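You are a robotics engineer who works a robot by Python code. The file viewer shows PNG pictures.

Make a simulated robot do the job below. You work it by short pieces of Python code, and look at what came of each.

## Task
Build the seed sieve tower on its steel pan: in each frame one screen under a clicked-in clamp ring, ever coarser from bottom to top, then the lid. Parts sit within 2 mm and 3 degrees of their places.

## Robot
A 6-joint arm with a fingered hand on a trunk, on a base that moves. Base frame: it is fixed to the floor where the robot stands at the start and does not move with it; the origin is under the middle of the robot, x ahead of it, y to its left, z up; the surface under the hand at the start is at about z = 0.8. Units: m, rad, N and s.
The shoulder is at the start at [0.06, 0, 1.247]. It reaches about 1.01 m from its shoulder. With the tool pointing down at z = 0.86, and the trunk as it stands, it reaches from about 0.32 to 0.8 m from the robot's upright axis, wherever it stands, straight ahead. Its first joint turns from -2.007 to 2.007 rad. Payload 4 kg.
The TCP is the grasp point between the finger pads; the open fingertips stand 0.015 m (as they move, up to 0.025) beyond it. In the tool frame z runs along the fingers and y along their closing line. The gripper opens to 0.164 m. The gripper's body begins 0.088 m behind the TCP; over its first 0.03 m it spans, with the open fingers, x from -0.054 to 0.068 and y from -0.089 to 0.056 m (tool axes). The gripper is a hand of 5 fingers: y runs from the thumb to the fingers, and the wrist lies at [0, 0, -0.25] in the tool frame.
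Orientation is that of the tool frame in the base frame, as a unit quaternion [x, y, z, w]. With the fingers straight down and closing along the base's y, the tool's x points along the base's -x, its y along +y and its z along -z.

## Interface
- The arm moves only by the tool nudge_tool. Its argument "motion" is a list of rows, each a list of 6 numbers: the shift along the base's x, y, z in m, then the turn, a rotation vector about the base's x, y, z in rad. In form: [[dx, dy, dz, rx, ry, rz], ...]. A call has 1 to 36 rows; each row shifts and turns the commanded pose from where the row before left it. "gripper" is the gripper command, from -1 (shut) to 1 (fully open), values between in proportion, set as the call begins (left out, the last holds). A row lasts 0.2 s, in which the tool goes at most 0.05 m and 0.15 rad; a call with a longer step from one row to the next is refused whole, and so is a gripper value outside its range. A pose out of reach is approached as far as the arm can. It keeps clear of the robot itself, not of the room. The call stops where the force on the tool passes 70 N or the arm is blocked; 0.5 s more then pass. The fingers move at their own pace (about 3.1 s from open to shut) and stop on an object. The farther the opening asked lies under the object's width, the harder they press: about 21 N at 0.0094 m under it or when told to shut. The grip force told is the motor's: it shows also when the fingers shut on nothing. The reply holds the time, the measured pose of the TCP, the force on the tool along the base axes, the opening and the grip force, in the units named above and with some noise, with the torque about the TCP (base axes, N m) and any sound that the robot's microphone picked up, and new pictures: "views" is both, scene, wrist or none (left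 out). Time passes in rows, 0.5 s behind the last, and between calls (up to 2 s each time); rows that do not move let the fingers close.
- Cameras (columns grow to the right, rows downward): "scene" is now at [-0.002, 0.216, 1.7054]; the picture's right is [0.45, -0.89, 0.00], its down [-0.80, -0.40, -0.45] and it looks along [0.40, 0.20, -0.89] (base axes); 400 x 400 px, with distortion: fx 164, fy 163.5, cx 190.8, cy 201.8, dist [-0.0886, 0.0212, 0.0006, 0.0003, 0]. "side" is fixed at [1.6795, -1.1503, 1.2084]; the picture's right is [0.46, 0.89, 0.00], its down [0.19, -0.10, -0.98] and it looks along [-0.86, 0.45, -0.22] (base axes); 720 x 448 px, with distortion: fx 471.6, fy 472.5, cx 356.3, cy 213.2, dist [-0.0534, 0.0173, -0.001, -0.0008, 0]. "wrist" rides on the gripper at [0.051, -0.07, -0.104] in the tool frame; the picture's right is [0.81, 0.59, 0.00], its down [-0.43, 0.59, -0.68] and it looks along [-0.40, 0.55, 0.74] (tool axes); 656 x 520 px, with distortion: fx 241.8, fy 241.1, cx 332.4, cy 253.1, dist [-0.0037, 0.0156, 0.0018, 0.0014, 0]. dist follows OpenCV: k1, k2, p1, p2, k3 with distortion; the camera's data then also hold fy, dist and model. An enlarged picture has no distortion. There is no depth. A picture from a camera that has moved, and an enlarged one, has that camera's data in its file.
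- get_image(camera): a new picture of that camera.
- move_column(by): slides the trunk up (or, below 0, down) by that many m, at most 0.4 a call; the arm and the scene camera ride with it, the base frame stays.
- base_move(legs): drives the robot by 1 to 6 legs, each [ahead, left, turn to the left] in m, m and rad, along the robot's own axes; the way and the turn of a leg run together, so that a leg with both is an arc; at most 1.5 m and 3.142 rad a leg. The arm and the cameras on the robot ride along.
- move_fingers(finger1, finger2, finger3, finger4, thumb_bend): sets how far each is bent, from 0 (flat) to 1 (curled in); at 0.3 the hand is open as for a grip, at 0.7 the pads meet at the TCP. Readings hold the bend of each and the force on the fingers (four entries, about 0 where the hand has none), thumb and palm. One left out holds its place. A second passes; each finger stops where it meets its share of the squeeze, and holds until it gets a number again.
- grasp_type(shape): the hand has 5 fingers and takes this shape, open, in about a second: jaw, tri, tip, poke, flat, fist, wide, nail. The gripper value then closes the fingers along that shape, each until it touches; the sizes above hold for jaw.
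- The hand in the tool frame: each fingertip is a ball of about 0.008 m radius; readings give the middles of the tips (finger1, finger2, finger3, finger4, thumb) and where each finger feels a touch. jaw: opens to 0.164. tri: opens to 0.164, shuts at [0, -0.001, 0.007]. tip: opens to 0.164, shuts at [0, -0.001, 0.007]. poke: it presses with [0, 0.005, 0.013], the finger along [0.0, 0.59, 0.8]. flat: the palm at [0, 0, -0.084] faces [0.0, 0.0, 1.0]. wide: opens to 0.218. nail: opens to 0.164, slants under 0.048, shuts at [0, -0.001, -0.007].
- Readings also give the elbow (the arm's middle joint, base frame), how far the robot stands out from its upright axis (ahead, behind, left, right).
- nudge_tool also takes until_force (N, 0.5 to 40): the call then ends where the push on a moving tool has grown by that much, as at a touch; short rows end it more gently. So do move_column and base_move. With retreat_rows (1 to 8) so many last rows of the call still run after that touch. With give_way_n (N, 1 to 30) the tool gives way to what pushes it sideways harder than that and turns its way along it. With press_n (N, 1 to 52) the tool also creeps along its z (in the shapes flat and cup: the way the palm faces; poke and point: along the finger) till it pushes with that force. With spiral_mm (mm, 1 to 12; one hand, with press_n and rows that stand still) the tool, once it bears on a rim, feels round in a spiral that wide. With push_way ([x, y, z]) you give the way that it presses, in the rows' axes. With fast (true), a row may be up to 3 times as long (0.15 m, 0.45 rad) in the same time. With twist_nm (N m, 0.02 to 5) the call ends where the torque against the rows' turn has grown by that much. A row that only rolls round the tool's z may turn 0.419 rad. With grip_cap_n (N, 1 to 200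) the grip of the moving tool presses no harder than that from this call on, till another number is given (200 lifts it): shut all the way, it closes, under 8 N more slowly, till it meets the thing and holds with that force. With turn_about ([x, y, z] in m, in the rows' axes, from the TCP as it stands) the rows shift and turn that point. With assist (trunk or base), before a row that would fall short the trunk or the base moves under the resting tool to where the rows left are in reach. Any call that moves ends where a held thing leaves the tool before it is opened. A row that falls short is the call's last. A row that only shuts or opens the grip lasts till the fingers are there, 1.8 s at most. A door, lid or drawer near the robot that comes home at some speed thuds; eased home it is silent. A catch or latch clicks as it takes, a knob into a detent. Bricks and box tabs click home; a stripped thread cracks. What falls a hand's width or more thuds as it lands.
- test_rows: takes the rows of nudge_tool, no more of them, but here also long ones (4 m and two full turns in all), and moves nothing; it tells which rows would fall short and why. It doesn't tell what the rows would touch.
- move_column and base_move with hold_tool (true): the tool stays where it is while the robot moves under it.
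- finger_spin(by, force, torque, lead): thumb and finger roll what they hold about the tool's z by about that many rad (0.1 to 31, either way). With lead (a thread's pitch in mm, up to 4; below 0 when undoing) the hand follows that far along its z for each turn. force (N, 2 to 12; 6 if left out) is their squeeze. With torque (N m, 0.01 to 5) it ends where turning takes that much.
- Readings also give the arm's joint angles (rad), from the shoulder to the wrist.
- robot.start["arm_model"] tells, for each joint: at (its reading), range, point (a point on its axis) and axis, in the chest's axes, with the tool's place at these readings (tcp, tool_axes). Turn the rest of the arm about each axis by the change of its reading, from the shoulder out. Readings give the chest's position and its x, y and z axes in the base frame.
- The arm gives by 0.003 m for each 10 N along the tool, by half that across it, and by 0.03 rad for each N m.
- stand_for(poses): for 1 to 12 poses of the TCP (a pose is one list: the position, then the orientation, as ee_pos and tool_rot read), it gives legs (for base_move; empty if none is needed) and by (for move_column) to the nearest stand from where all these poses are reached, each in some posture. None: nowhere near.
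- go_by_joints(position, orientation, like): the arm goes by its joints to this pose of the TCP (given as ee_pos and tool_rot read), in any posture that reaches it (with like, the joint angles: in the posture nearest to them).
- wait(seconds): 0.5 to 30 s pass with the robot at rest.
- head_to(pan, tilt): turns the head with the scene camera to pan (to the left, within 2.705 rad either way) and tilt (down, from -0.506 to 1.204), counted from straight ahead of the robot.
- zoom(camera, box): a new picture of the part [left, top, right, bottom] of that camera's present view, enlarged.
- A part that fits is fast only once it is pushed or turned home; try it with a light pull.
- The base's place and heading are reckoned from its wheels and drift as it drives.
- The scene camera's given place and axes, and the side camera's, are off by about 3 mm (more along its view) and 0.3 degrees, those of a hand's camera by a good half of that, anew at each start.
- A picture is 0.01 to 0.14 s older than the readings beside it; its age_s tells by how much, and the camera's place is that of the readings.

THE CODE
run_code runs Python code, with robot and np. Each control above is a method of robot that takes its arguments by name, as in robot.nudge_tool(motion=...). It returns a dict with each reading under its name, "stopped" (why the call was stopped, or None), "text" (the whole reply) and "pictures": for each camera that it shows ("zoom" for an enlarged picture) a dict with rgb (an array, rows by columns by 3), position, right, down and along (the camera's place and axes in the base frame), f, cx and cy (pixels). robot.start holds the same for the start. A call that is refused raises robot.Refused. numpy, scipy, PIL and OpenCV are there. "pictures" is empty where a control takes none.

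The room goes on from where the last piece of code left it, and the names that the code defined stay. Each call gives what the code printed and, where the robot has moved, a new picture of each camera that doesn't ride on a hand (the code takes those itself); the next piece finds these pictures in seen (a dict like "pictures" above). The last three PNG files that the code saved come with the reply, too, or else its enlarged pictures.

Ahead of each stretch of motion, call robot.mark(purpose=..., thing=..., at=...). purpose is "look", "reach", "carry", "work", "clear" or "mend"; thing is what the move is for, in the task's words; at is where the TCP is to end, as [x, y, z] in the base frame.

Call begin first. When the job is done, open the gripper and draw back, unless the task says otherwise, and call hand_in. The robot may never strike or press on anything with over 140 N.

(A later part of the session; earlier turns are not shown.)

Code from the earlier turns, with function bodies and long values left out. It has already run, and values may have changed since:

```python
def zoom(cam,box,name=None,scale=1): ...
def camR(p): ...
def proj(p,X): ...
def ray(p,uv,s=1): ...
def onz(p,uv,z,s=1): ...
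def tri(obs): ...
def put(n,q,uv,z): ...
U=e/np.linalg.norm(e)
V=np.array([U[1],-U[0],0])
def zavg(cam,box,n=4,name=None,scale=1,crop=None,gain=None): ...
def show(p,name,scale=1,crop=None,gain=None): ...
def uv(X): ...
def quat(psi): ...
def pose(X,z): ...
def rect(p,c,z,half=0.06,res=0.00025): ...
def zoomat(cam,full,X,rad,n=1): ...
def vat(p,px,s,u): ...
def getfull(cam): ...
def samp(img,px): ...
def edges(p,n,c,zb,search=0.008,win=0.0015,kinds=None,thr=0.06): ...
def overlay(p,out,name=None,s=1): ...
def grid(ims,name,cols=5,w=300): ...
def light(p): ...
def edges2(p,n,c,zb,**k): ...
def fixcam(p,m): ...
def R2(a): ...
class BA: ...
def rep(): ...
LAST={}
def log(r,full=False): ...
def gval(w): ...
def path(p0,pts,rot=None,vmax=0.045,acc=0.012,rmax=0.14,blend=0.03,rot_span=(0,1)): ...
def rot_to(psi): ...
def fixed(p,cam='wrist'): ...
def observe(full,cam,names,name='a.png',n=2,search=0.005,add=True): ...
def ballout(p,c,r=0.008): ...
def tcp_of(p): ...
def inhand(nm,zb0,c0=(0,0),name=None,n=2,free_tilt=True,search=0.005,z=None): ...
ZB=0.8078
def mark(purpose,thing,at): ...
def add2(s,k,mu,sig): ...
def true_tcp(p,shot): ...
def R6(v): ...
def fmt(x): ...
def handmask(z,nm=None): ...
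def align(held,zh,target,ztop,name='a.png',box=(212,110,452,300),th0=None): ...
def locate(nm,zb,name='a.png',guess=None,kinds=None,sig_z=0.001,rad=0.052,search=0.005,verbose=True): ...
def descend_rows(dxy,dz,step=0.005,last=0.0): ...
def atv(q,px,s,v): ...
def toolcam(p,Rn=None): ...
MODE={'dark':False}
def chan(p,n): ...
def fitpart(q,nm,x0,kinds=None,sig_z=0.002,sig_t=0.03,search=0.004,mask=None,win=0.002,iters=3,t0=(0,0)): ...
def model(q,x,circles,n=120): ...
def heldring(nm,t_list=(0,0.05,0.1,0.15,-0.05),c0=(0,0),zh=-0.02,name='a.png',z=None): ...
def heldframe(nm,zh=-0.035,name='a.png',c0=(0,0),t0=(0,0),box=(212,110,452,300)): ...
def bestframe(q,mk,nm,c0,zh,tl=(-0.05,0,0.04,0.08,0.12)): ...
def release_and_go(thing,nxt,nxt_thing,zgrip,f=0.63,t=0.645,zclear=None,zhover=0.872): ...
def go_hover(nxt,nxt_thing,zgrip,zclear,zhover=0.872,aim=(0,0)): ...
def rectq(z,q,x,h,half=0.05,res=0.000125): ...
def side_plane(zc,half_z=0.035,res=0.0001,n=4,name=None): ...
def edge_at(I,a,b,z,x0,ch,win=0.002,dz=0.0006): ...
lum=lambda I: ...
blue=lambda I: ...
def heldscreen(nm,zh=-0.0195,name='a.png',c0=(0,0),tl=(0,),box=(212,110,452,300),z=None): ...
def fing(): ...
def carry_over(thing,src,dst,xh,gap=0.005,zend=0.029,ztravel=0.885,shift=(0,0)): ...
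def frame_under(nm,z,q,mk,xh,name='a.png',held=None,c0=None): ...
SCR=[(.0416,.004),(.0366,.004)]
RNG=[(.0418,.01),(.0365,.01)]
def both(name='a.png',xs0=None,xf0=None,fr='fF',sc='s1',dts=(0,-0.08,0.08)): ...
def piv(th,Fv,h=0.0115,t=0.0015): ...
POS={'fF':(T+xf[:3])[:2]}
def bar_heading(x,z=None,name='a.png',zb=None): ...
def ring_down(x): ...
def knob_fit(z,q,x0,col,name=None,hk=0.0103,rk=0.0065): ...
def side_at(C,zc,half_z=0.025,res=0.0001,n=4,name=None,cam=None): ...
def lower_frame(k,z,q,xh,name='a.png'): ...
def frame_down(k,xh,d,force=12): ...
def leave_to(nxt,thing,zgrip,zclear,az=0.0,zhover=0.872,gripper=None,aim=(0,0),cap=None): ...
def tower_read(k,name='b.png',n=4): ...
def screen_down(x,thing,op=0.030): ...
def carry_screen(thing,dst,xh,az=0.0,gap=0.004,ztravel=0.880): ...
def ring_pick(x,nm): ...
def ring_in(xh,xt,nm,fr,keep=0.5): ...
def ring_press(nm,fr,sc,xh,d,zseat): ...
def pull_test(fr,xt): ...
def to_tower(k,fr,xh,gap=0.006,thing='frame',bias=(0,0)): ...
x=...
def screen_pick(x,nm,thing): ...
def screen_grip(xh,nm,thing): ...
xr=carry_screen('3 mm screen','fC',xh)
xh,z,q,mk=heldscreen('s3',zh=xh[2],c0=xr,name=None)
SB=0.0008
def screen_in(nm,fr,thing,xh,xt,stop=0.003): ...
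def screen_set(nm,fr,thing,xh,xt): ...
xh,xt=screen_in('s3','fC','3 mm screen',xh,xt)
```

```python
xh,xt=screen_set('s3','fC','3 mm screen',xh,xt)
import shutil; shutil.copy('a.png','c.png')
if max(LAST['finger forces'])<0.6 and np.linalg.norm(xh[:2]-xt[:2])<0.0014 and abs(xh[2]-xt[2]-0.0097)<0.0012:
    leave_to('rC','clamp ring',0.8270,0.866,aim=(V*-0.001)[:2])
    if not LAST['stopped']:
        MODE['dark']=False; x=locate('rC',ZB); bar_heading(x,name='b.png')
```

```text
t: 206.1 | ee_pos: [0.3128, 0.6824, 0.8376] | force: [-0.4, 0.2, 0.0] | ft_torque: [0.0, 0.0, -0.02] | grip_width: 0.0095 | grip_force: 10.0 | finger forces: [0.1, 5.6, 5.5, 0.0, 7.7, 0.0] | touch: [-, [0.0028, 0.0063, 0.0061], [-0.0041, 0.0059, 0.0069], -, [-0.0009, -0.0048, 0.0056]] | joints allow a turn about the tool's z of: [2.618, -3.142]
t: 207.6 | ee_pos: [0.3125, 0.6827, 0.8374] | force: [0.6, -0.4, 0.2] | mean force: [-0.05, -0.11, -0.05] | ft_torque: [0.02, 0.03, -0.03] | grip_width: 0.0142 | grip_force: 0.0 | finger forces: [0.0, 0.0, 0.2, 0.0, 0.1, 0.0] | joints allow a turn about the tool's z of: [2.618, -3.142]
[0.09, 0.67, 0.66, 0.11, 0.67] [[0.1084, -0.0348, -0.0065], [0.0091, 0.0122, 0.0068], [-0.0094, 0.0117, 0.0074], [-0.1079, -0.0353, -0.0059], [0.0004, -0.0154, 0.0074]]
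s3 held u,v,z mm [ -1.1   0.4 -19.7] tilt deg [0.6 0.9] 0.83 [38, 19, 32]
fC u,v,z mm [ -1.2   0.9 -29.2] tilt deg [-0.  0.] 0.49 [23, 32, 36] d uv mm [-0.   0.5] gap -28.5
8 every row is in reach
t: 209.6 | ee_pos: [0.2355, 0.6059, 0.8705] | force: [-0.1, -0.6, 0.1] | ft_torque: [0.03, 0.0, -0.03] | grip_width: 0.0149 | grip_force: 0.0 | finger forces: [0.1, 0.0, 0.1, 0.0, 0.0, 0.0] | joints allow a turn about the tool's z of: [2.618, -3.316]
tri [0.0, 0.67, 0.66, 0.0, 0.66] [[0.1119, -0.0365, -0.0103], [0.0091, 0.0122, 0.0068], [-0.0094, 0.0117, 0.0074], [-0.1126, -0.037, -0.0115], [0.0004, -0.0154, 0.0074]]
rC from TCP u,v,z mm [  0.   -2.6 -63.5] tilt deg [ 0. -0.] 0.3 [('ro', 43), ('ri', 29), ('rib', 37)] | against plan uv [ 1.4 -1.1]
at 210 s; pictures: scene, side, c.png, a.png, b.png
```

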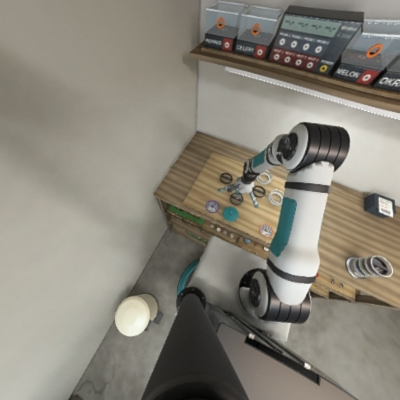

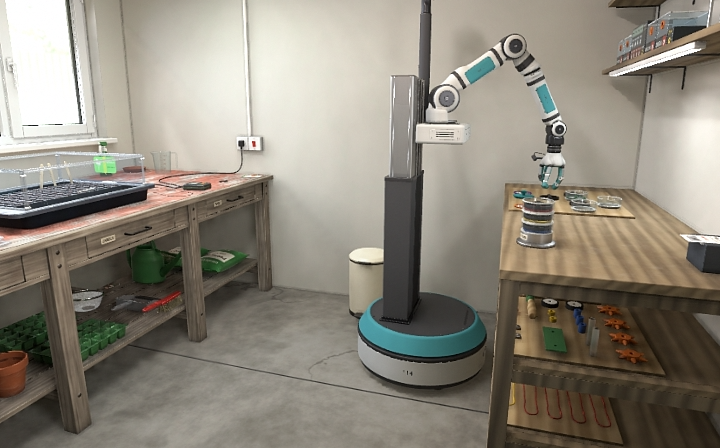

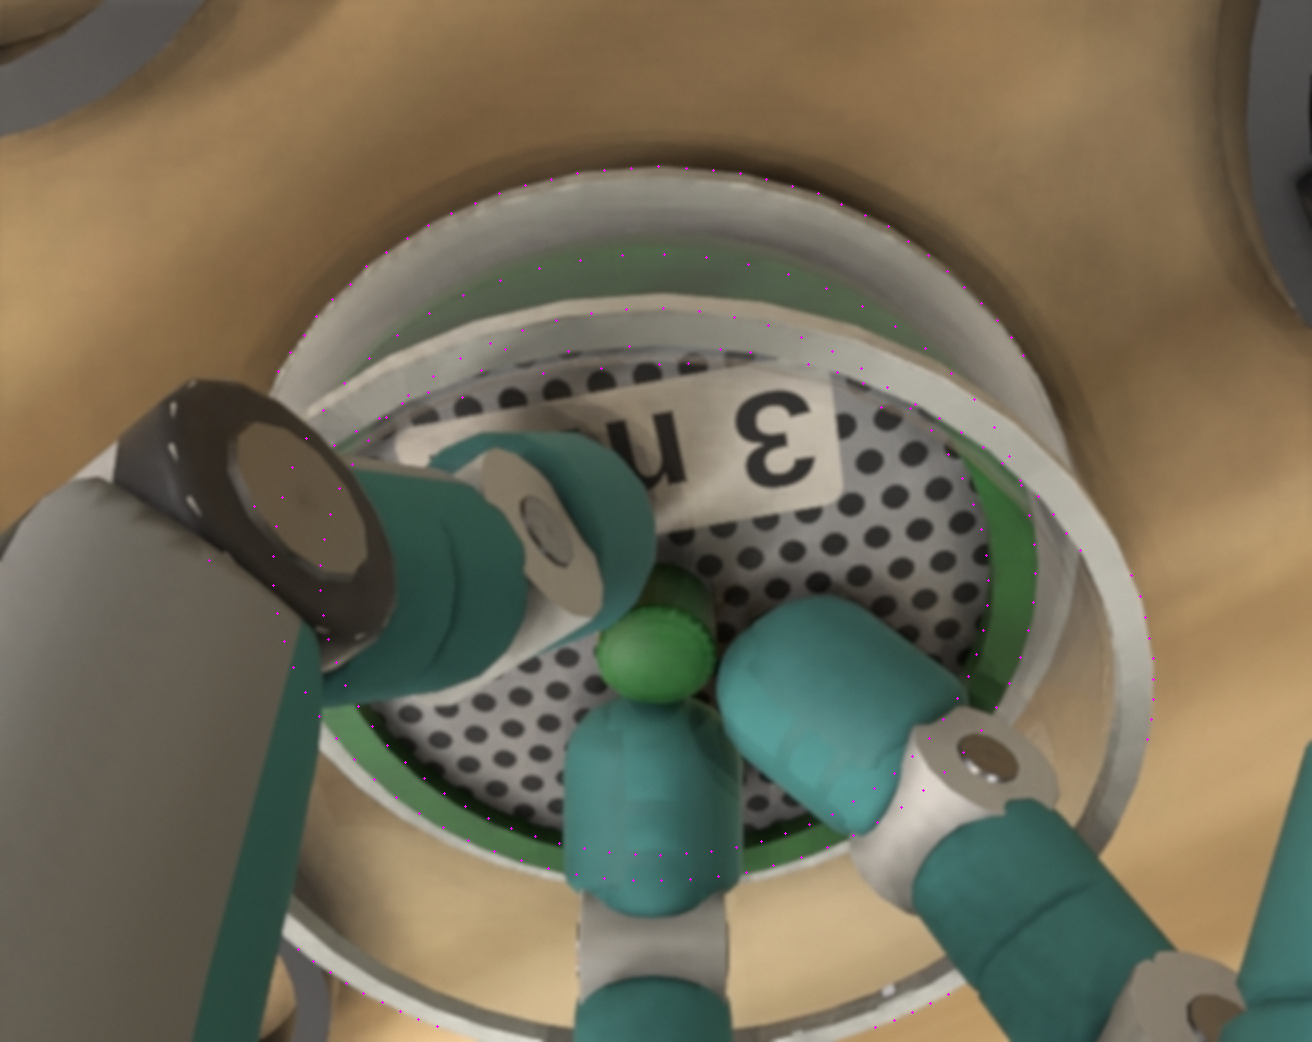

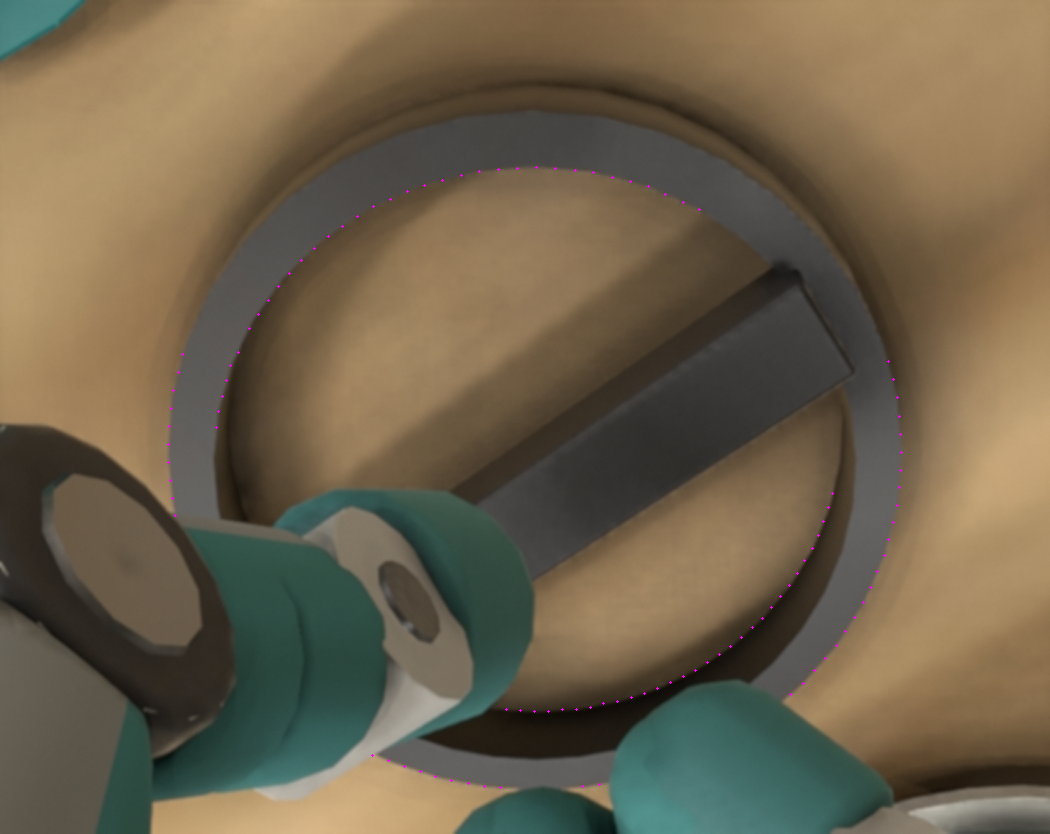

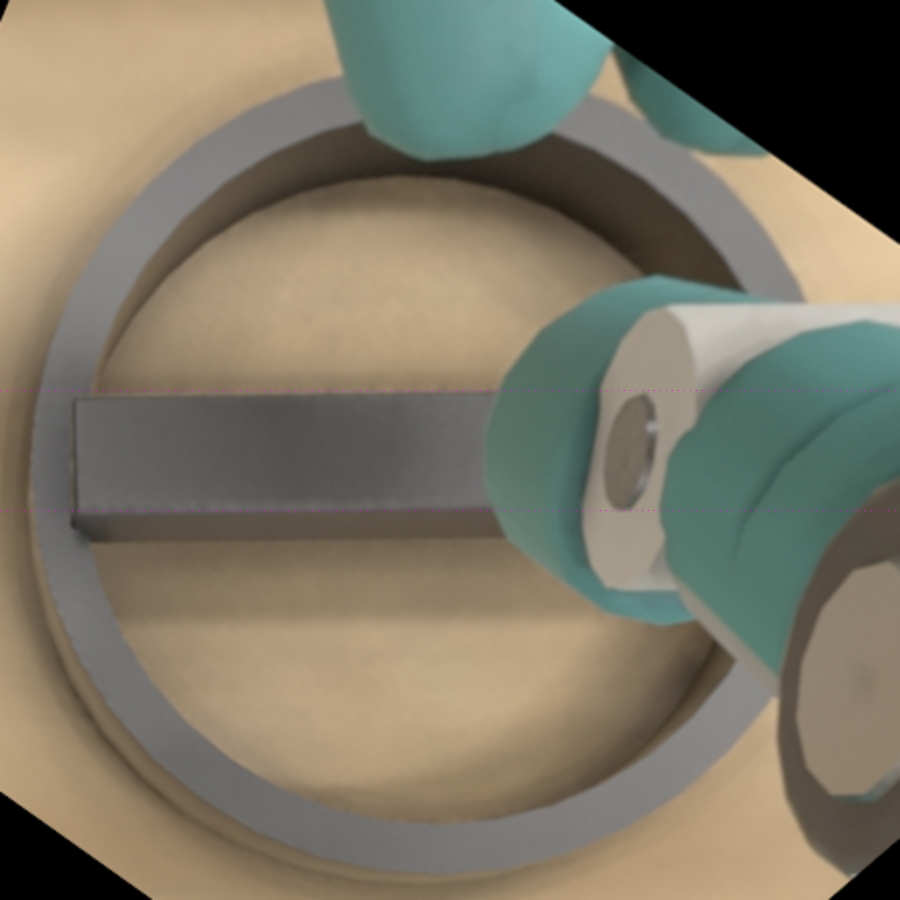

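```python
def ring_pick(x,nm,depth=0.0196,tb=0.695):
    T=np.array(LAST['ee_pos']); d=x[:2]+V[:2]*0.0005; dz=x[2]+depth
    mark('reach','clamp ring',T+[*d,dz])
    rows=path(T,[T+[*d,dz*0.5],T+[*d,dz]],acc=0.003,vmax=0.012,blend=0.008)
    log(robot.nudge_tool(motion=rows,gripper=gval(0.029),grip_cap_n=20)); fing()
    if LAST['stopped'] or max(LAST['finger forces'])>0.8: return None
    xh,z,q,mk=heldring(nm,t_list=(0,),c0=(-0.0005*V)[:2],zh=-depth,name='b.png')
    if np.linalg.norm(xh[:2]+0.0005*V[:2])>0.003 or abs(xh[2]+depth)>0.0012: print('CHECK'); return None
    log(robot.move_fingers(finger1=0,finger2=0.76,finger3=0.76,finger4=0,thumb_bend=tb)); fing()
    log(robot.wait(seconds=0.5)); fing()
    xh,z,q,mk=heldring(nm,c0=(0.001*V)[:2],zh=-depth); return xh
xh=ring_pick(x,'rC')
```

```text
t: 211.5 | ee_pos: [0.2341, 0.6048, 0.8269] | force: [-0.4, 0.2, -0.8] | ft_torque: [0.0, 0.01, -0.01] | grip_width: 0.0296 | grip_force: 0.0 | finger forces: [0.0, 0.0, 0.1, 0.0, 0.1, 0.0] | joints allow a turn about the tool's z of: [2.618, -3.316]
  bend [0.0, 0.63, 0.63, 0.0, 0.63] tips [[0.0126, 0.0184, 0.0056], [-0.014, 0.0196, 0.0072], [0.0, -0.0225, 0.0066]]
rC u,v,z mm [  0.6  -0.6 -18.8] tilt deg [ 1.6 -0.6] 0.64
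t: 212.8 | ee_pos: [0.2346, 0.6045, 0.8269] | force: [-0.1, -0.2, 0.3] | mean force: [0.19, -0.03, 0.27] | ft_torque: [-0.03, 0.03, -0.01] | grip_width: 0.1084 | grip_force: 10.2 | finger forces: [0.1, 5.0, 5.7, 0.0, 10.4, 0.1] | touch: [-, [0.0071, 0.007, 0.0065], [-0.007, 0.0058, 0.0053], -, [0.0006, -0.0057, 0.0088]]
  bend [0.0, 0.67, 0.67, 0.0, 0.7] tips [[0.0067, 0.013, 0.0061], [-0.0077, 0.0122, 0.0066], [-0.0001, -0.0108, 0.0083]]
t: 213.3 | ee_pos: [0.2342, 0.6043, 0.8266] | force: [0.0, 0.5, 0.5] | mean force: [-0.24, 0.46, -0.21] | ft_torque: [-0.02, 0.02, 0.06] | grip_width: 0.1083 | grip_force: 11.5 | finger forces: [0.0, 5.6, 6.3, 0.0, 11.3, 0.0] | touch: [-, [0.0063, 0.007, 0.0059], [-0.0058, 0.0068, 0.006], -, [0.0003, -0.0051, 0.0073]]
  bend [0.0, 0.67, 0.67, 0.0, 0.69] tips [[0.0079, 0.0123, 0.0063], [-0.0081, 0.0118, 0.0065], [0.0004, -0.0103, 0.0066]]
rC u,v,z mm [  0.9  -0.5 -19.1] tilt deg [0.6 0.1] 0.3
at 213 s; pictures: scene, side, b.png, a.png
```

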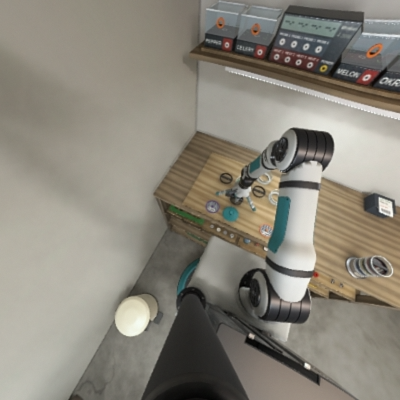

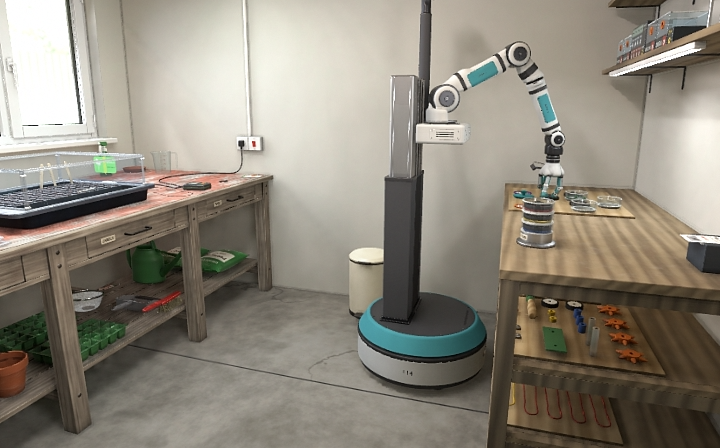

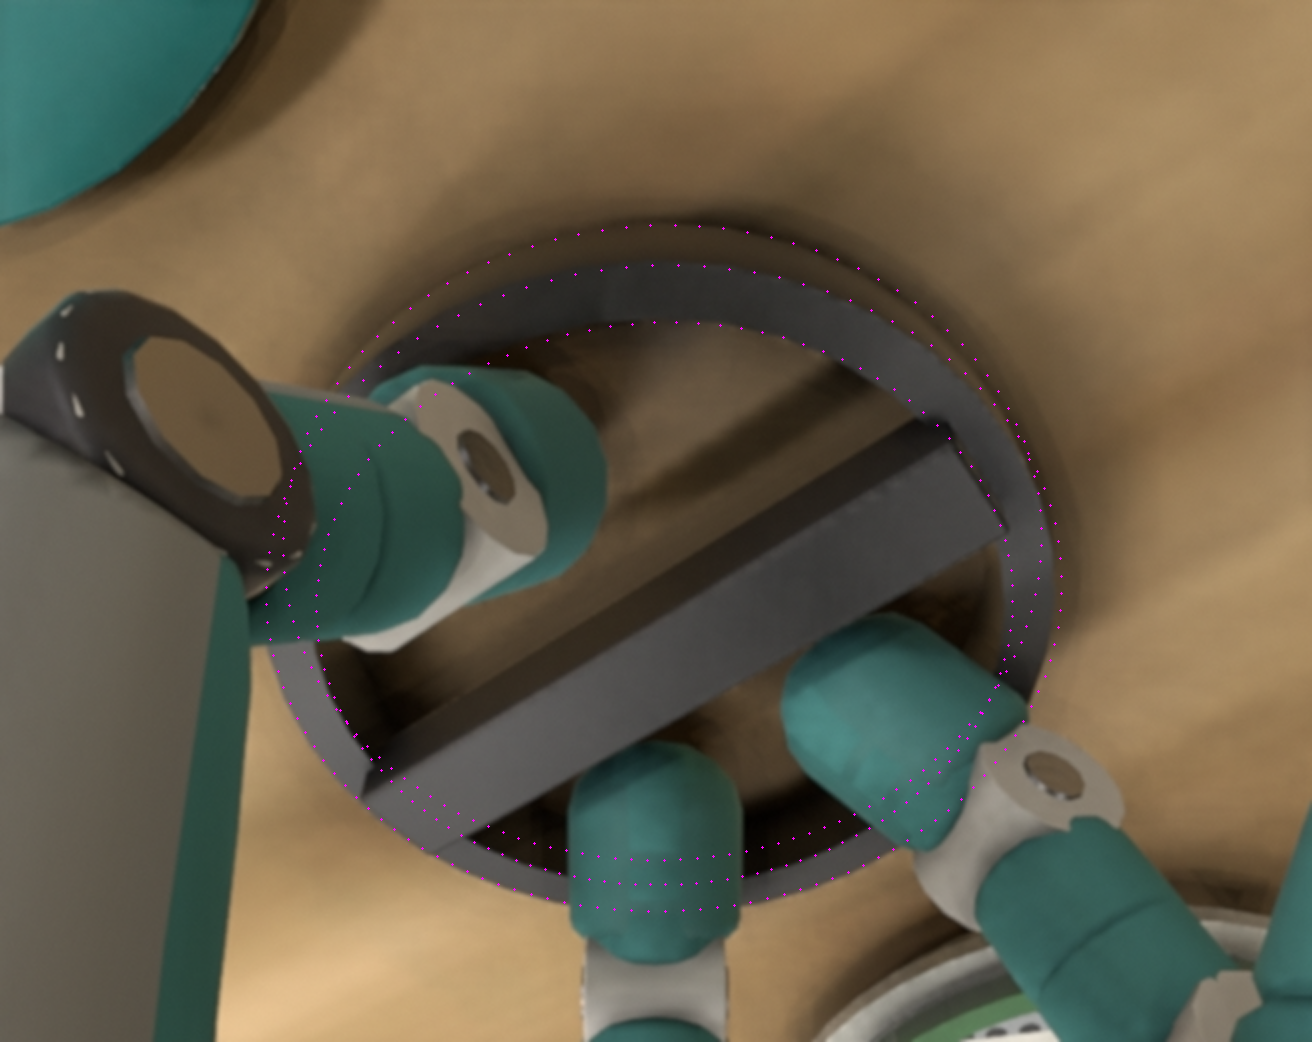

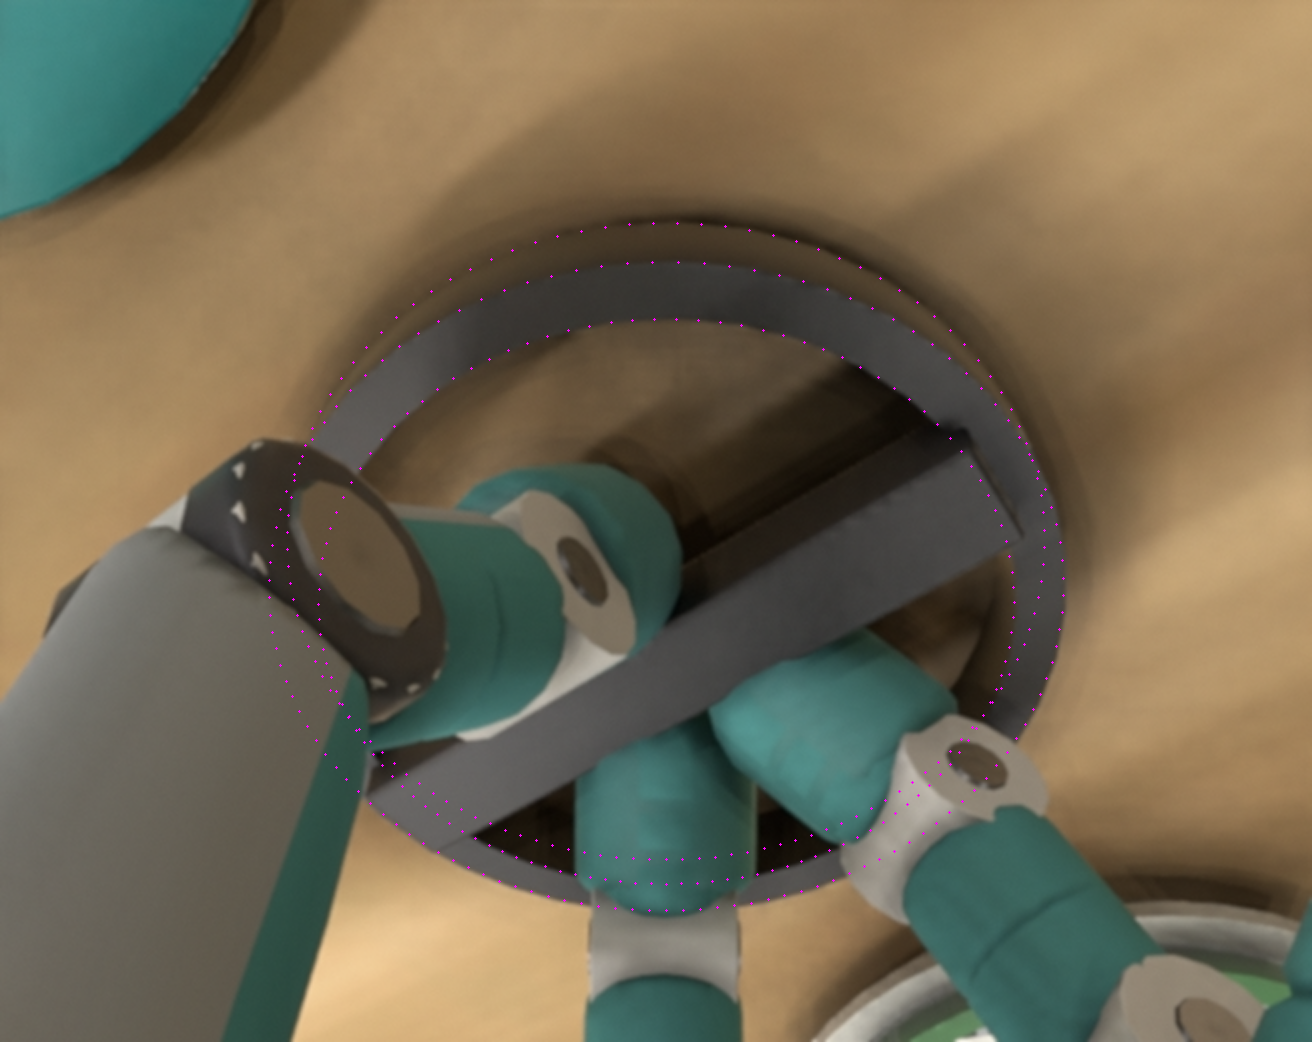

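```python
def ring_over(nm,fr,sc,xh):
    carry_over('clamp ring',nm,fr,xh,gap=0.005,zend=0.034,ztravel=0.882)
    xh,z,q,mk=heldring(nm,c0=xh[:2],zh=xh[2],name=None)
    xt,d=frame_under(fr,z,q,mk,xh,held=RNG)
    x_,o_,e_=fitpart(q,sc,xt[:3]+[0,0,0.0097],mask=mk,sig_z=0.0003,sig_t=0.002,search=0.002); print('screen in frame',fmt(np.r_[x_[:3]-xt[:3],x_[3:]]),e_,[len(p_) for k,p_ in o_])
    return xh,xt
xh,xt=ring_over('rC','fC','s3',xh)
```

```text
9 every row is in reach
t: 215.5 | ee_pos: [0.3143, 0.6826, 0.8717] | force: [0.0, 0.2, -1.3] | ft_torque: [0.0, 0.01, 0.0] | grip_width: 0.1084 | grip_force: 11.3 | finger forces: [0.0, 5.6, 6.3, 0.0, 11.3, 0.0] | touch: [-, [0.0071, 0.0083, 0.0056], [-0.0066, 0.0076, 0.0065], -, [-0.0004, -0.0046, 0.0074]] | joints allow a turn about the tool's z of: [2.618, -3.316]
  bend [0.0, 0.67, 0.67, 0.0, 0.69] tips [[0.0079, 0.0123, 0.0063], [-0.0067, 0.0128, 0.0069], [-0.0005, -0.0103, 0.0066]]
rC u,v,z mm [  1.   -0.6 -19.3] tilt deg [4.4 0.7] 0.37
fC u,v,z mm [  1.5   0.7 -64.2] tilt deg [0. 0.] 0.44 [19, 37, 35] d uv mm [0.5 1.3] gap 6.9
screen in frame u,v,z mm [ 0.2 -0.7  9.6] tilt deg [0. 0.] 1.3713051788527553 [13, 20, 26]
at 215 s; pictures: scene, side, a.png
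```

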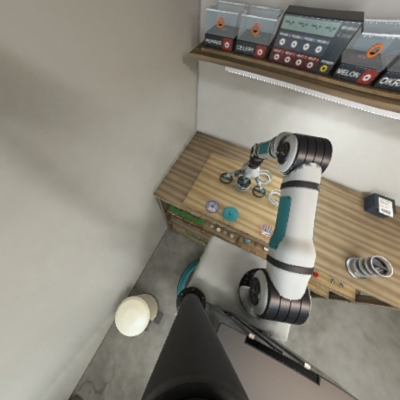

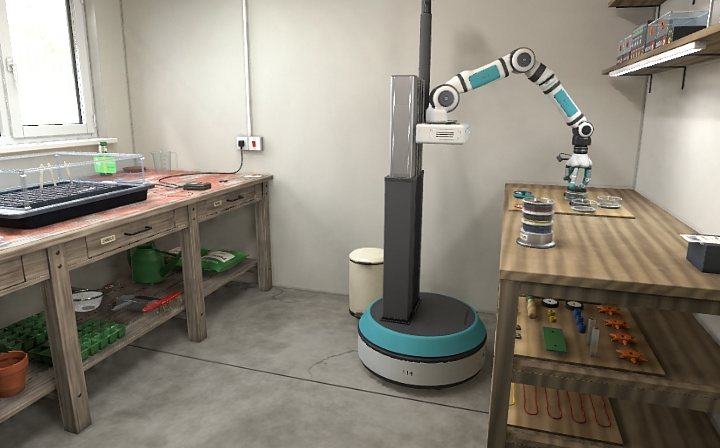

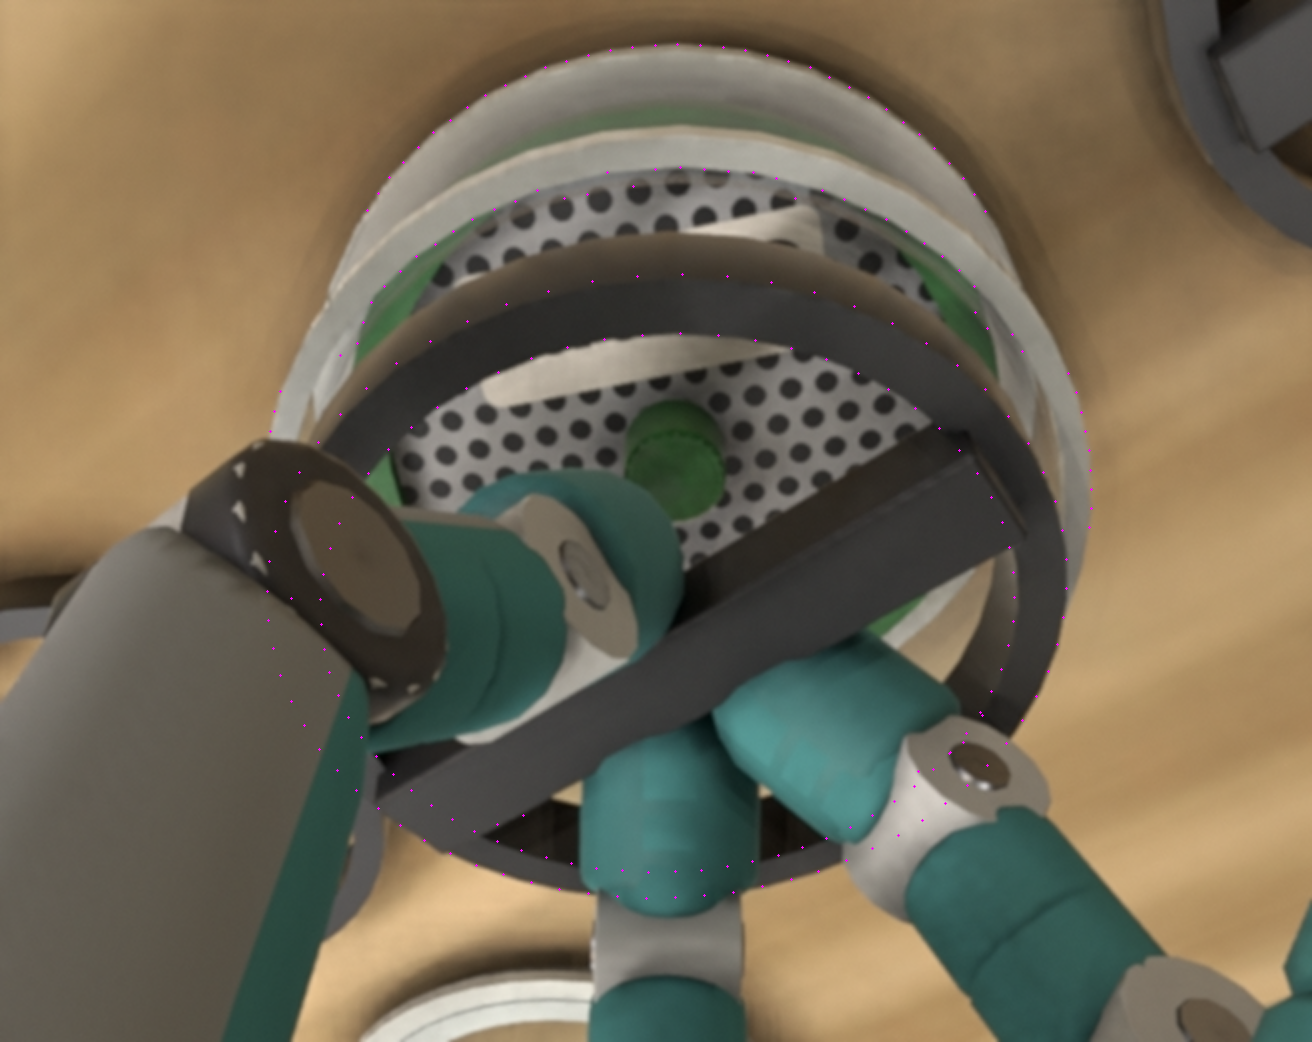

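```python
def ring_in(xh,xt,nm,fr):
    T=np.array(LAST['ee_pos']); tu=xh[3:]@U[:2]
    d=xt[:2]-xh[:2]-V[:2]*tu*0.006; dz=(xt[2]+0.014)-xh[2]
    mark('carry','clamp ring',T+[*d,dz])
    rows=[R6([*(d*0.6),-0.0005]),R6([*(d*0.4),-0.001]),R6([0,0,-0.003])]
    rem=dz+0.0045+0.0055; n=int(np.ceil(-rem/0.005)); rows+=[R6([0,0,rem/n])]*n
    log(robot.nudge_tool(motion=rows,until_force=8)); fing()
    x0=xh; xh,z,q,mk=heldring(nm,c0=xh[:2],zh=xh[2],name=None,t_list=(tu,tu-0.03))
    xt,d=frame_under(fr,z,q,mk,xh,held=RNG,c0=xh[:2])
    return T[2]+dz,xh,xt
def ring_press(nm,fr,sc,xh,d,zseat,comp=0.00025):
    T=np.array(LAST['ee_pos'])
    mark('work','clamp ring',[*(T[:2]+d),zseat])
    log(robot.nudge_tool(motion=[R6([*d,-0.001]),R6([0,0,-0.002])]+[R6(-V*comp+[0,0,-0.002])]*7,until_force=15)); fing()
    xh,z,q,mk=heldring(nm,c0=xh[:2],zh=xh[2],name=None,t_list=(0,0.03,-0.03))
    xt,d=frame_under(fr,z,q,mk,xh,held=RNG,c0=xh[:2])
    x_,o_,e_=fitpart(q,sc,xt[:3]+[0,0,0.0097],mask=mk,sig_z=0.0003,sig_t=0.002,search=0.002); print('screen in frame',fmt(np.r_[x_[:3]-xt[:3],x_[3:]]),e_,[len(p_) for k,p_ in o_])
    C=np.array(LAST['ee_pos'][:2])+xt[:2]; side_at(C,ZB+0.02,0.03,name='b.png')
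    return xh,xt
zseat,xh,xt=ring_in(xh,xt,'rC','fC'); print(zseat)
```

```text
t: 217.4 | ee_pos: [0.3161, 0.6832, 0.8465] | force: [-0.3, -0.7, 0.8] | ft_torque: [-0.02, 0.02, 0.02] | grip_width: 0.1084 | grip_force: 11.6 | finger forces: [0.0, 5.6, 6.1, 0.1, 11.2, 0.0] | touch: [-, [0.0068, 0.008, 0.0063], [-0.0075, 0.008, 0.0056], -, [0.0005, -0.005, 0.0067]] | joints allow a turn about the tool's z of: [2.618, -3.142]
  bend [0.0, 0.67, 0.67, 0.0, 0.69] tips [[0.0079, 0.0123, 0.0063], [-0.0067, 0.0128, 0.0069], [-0.0005, -0.0103, 0.0066]]
rC u,v,z mm [  1.1  -0.7 -19.2] tilt deg [4.4 0.7] 0.29
fC u,v,z mm [  1.4  -0.6 -38.3] tilt deg [0. 0.] 0.41 [38, 37, 35] d uv mm [0.3 0. ] gap -18.9
0.8407958891611055
at 217 s; pictures: scene, side, a.png
```

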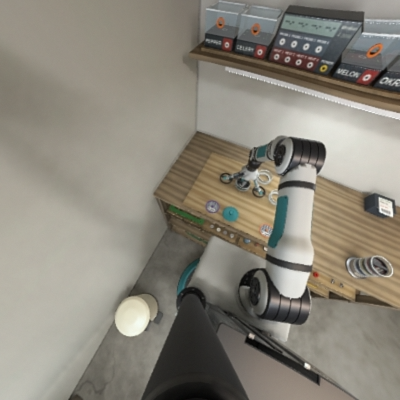

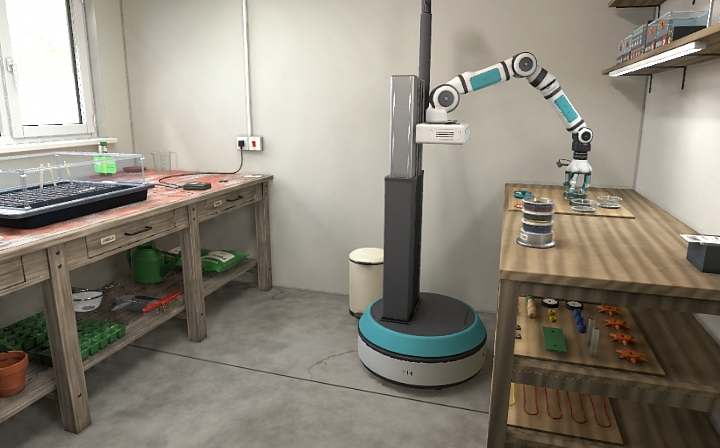

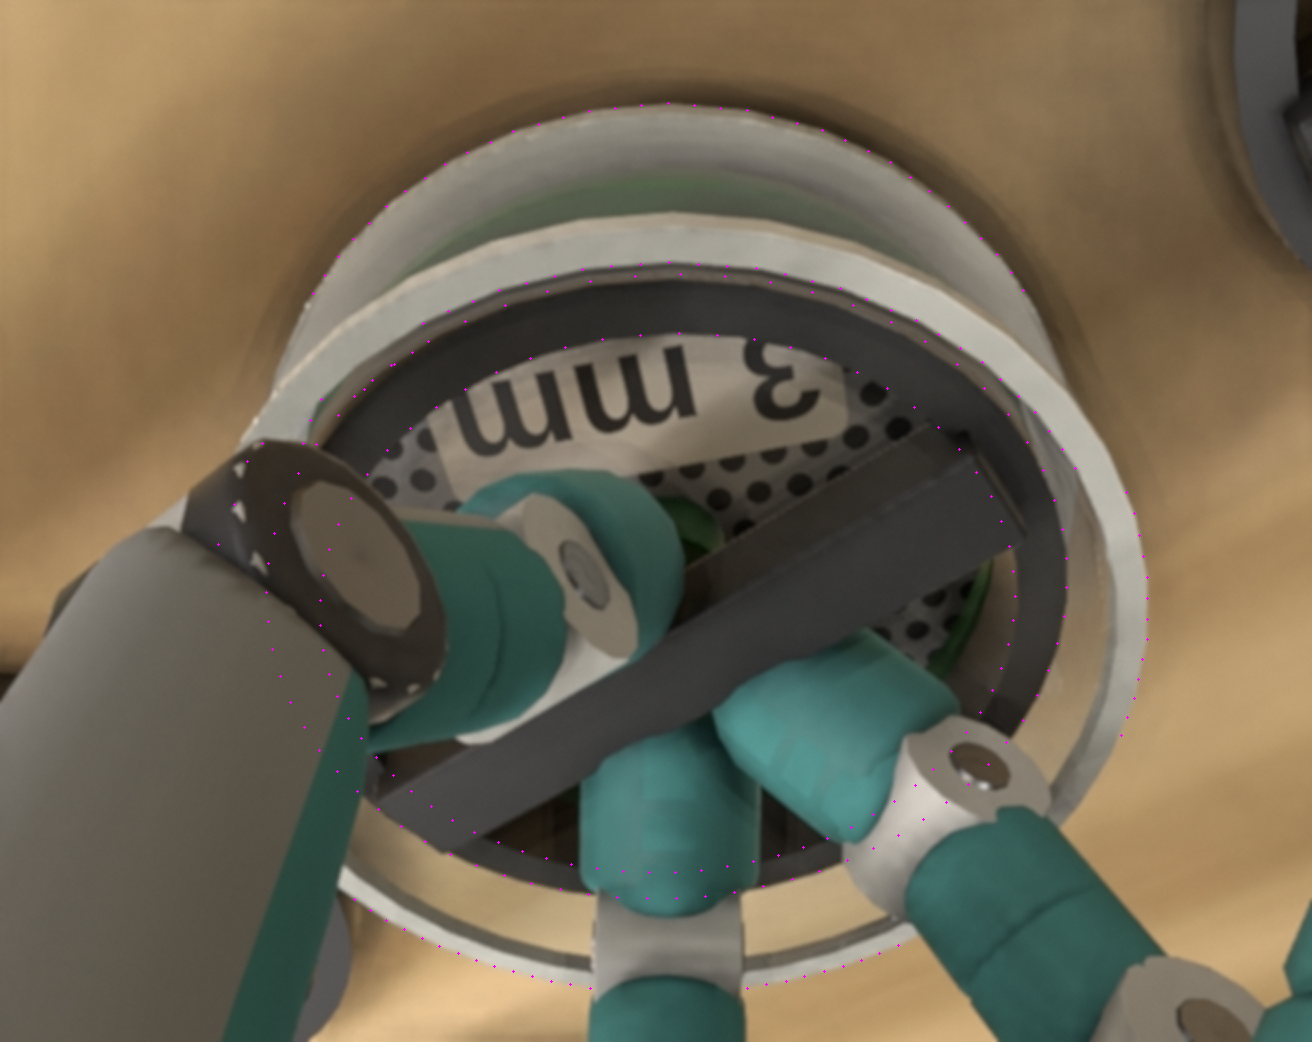

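```python
xh,xt=ring_press('rC','fC','s3',xh,(U*0.0002-V*0.0002)[:2],zseat)
```

```text
t: 219.7 | ee_pos: [0.3142, 0.6819, 0.8371] | force: [0.3, -0.4, -0.5] | ft_torque: [-0.01, -0.04, -0.01] | grip_width: 0.1078 | grip_force: 4.2 | finger forces: [0.0, 2.6, 2.6, 0.1, 4.3, 0.0] | touch: [-, [0.0051, 0.0037, 0.0052], [-0.0049, 0.0045, 0.0048], -, [-0.0003, -0.0084, 0.0065]] | joints allow a turn about the tool's z of: [2.618, -3.316] | heard: snap | stopped in row 9: the force on the tool changed by as much as was asked; the commanded pose now lies on the row's line, as far along as the tool got
  bend [0.0, 0.7, 0.7, 0.0, 0.68] tips [[0.0067, 0.0092, 0.0035], [-0.0065, 0.0091, 0.006], [0.0006, -0.0134, 0.0079]]
rC u,v,z mm [  1.   -0.3 -19.5] tilt deg [-3.1  2.8] 1.63
fC u,v,z mm [  1.1  -3.9 -29.3] tilt deg [0.1 0. ] 0.65 [33, 35, 34] d uv mm [ 0.1 -3.5] gap -28.2
screen in frame u,v,z mm [0.5 1.7 9.7] tilt deg [-0. -0.] 0.2315498042189737 [1, 14]
at 220 s; pictures: scene, side, a.png, b.png
```

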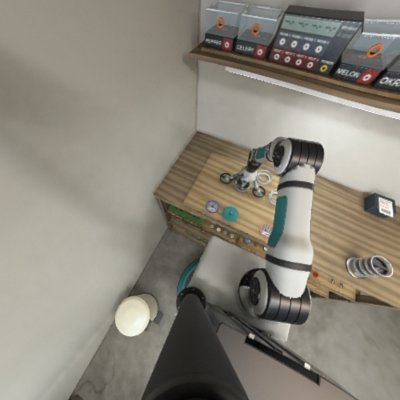

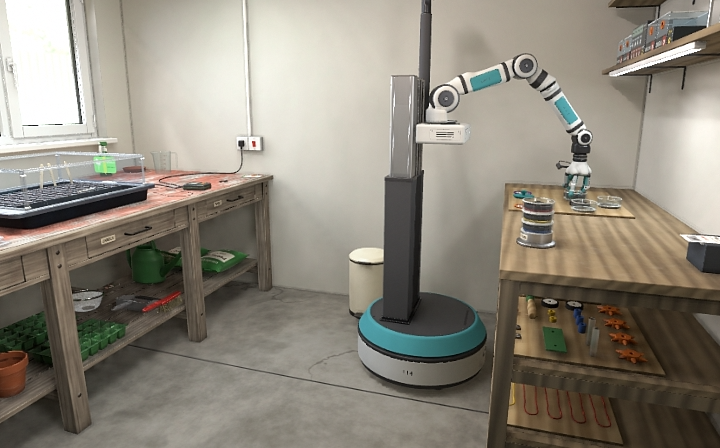

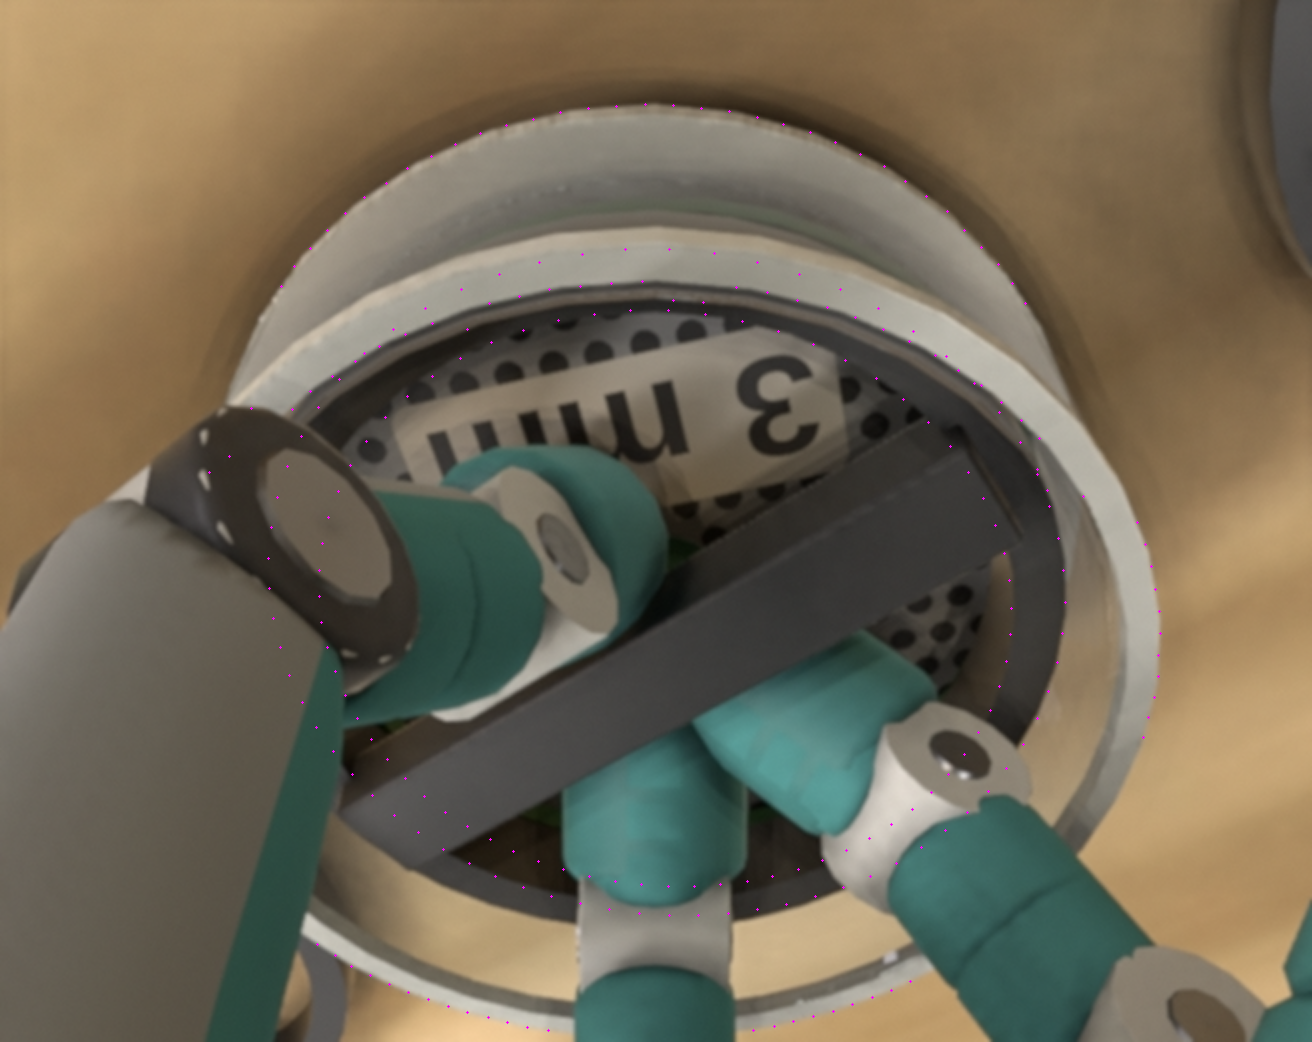

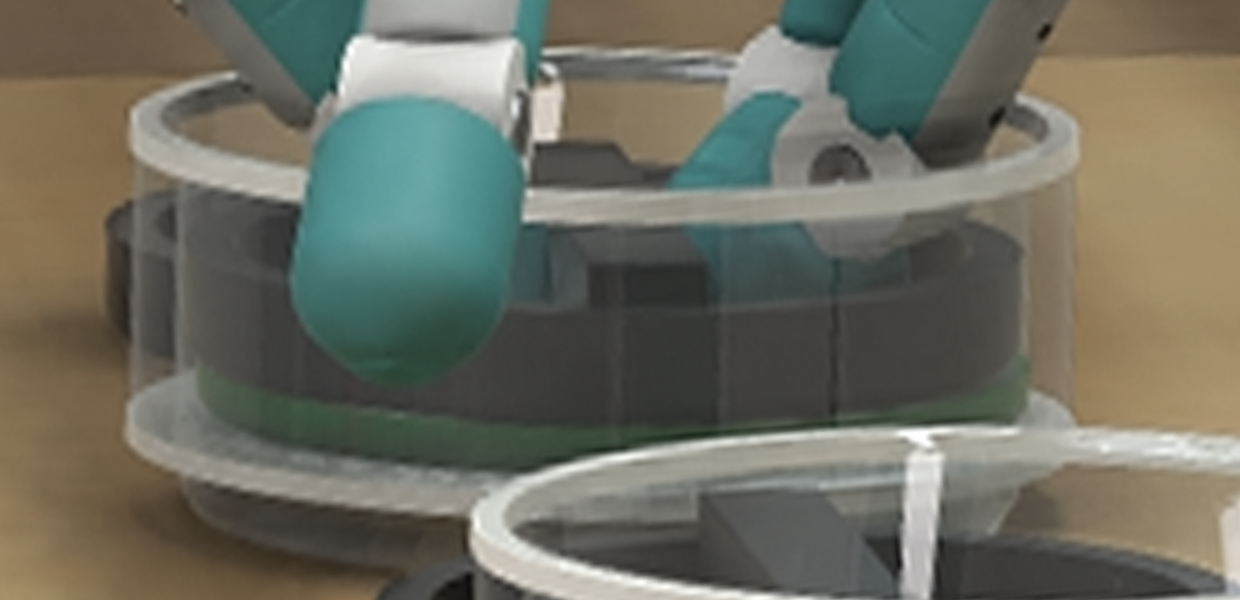

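```python
log(robot.move_fingers(finger2=0.77,finger3=0.77,thumb_bend=0.70)); fing()
xt2=xt.copy(); xt2[:2]+=V[:2]*0.002
xh=pull_test('fC',xt2)
```

```text
t: 220.7 | ee_pos: [0.3162, 0.683, 0.8373] | force: [-0.5, -0.2, 0.5] | mean force: [-0.59, -0.35, 1.33] | ft_torque: [-0.01, 0.01, 0.03] | grip_width: 0.1086 | grip_force: 16.2 | finger forces: [0.0, 9.6, 8.5, 0.1, 15.1, 0.0] | touch: [-, [0.005, 0.0057, 0.0056], [-0.0036, 0.0056, 0.0056], -, [-0.0002, -0.0066, 0.0078]]
  bend [0.0, 0.69, 0.7, 0.0, 0.7] tips [[0.0068, 0.0094, 0.0054], [-0.0053, 0.0098, 0.0052], [0.0001, -0.0102, 0.0081]]
t: 222.1 | ee_pos: [0.3143, 0.6835, 0.8513] | force: [0.0, -0.2, -1.1] | ft_torque: [-0.02, 0.02, 0.01] | grip_width: 0.1081 | grip_force: 15.7 | finger forces: [0.0, 8.0, 8.7, 0.1, 14.0, 0.1] | touch: [-, [0.0032, 0.0052, 0.0051], [-0.0047, 0.005, 0.0051], -, [-0.0002, -0.0071, 0.0065]] | joints allow a turn about the tool's z of: [2.618, -3.142]
  bend [0.0, 0.7, 0.7, 0.0, 0.69] tips [[0.0059, 0.0098, 0.0039], [-0.0056, 0.0088, 0.0042], [-0.0006, -0.011, 0.007]]
fC held u,v,z mm [  1.1  -3.7 -29.6] tilt deg [ 1.7 -0.4] 0.42 [33, 35, 35]
at 222 s; pictures: scene, side, a.png, b.png
```

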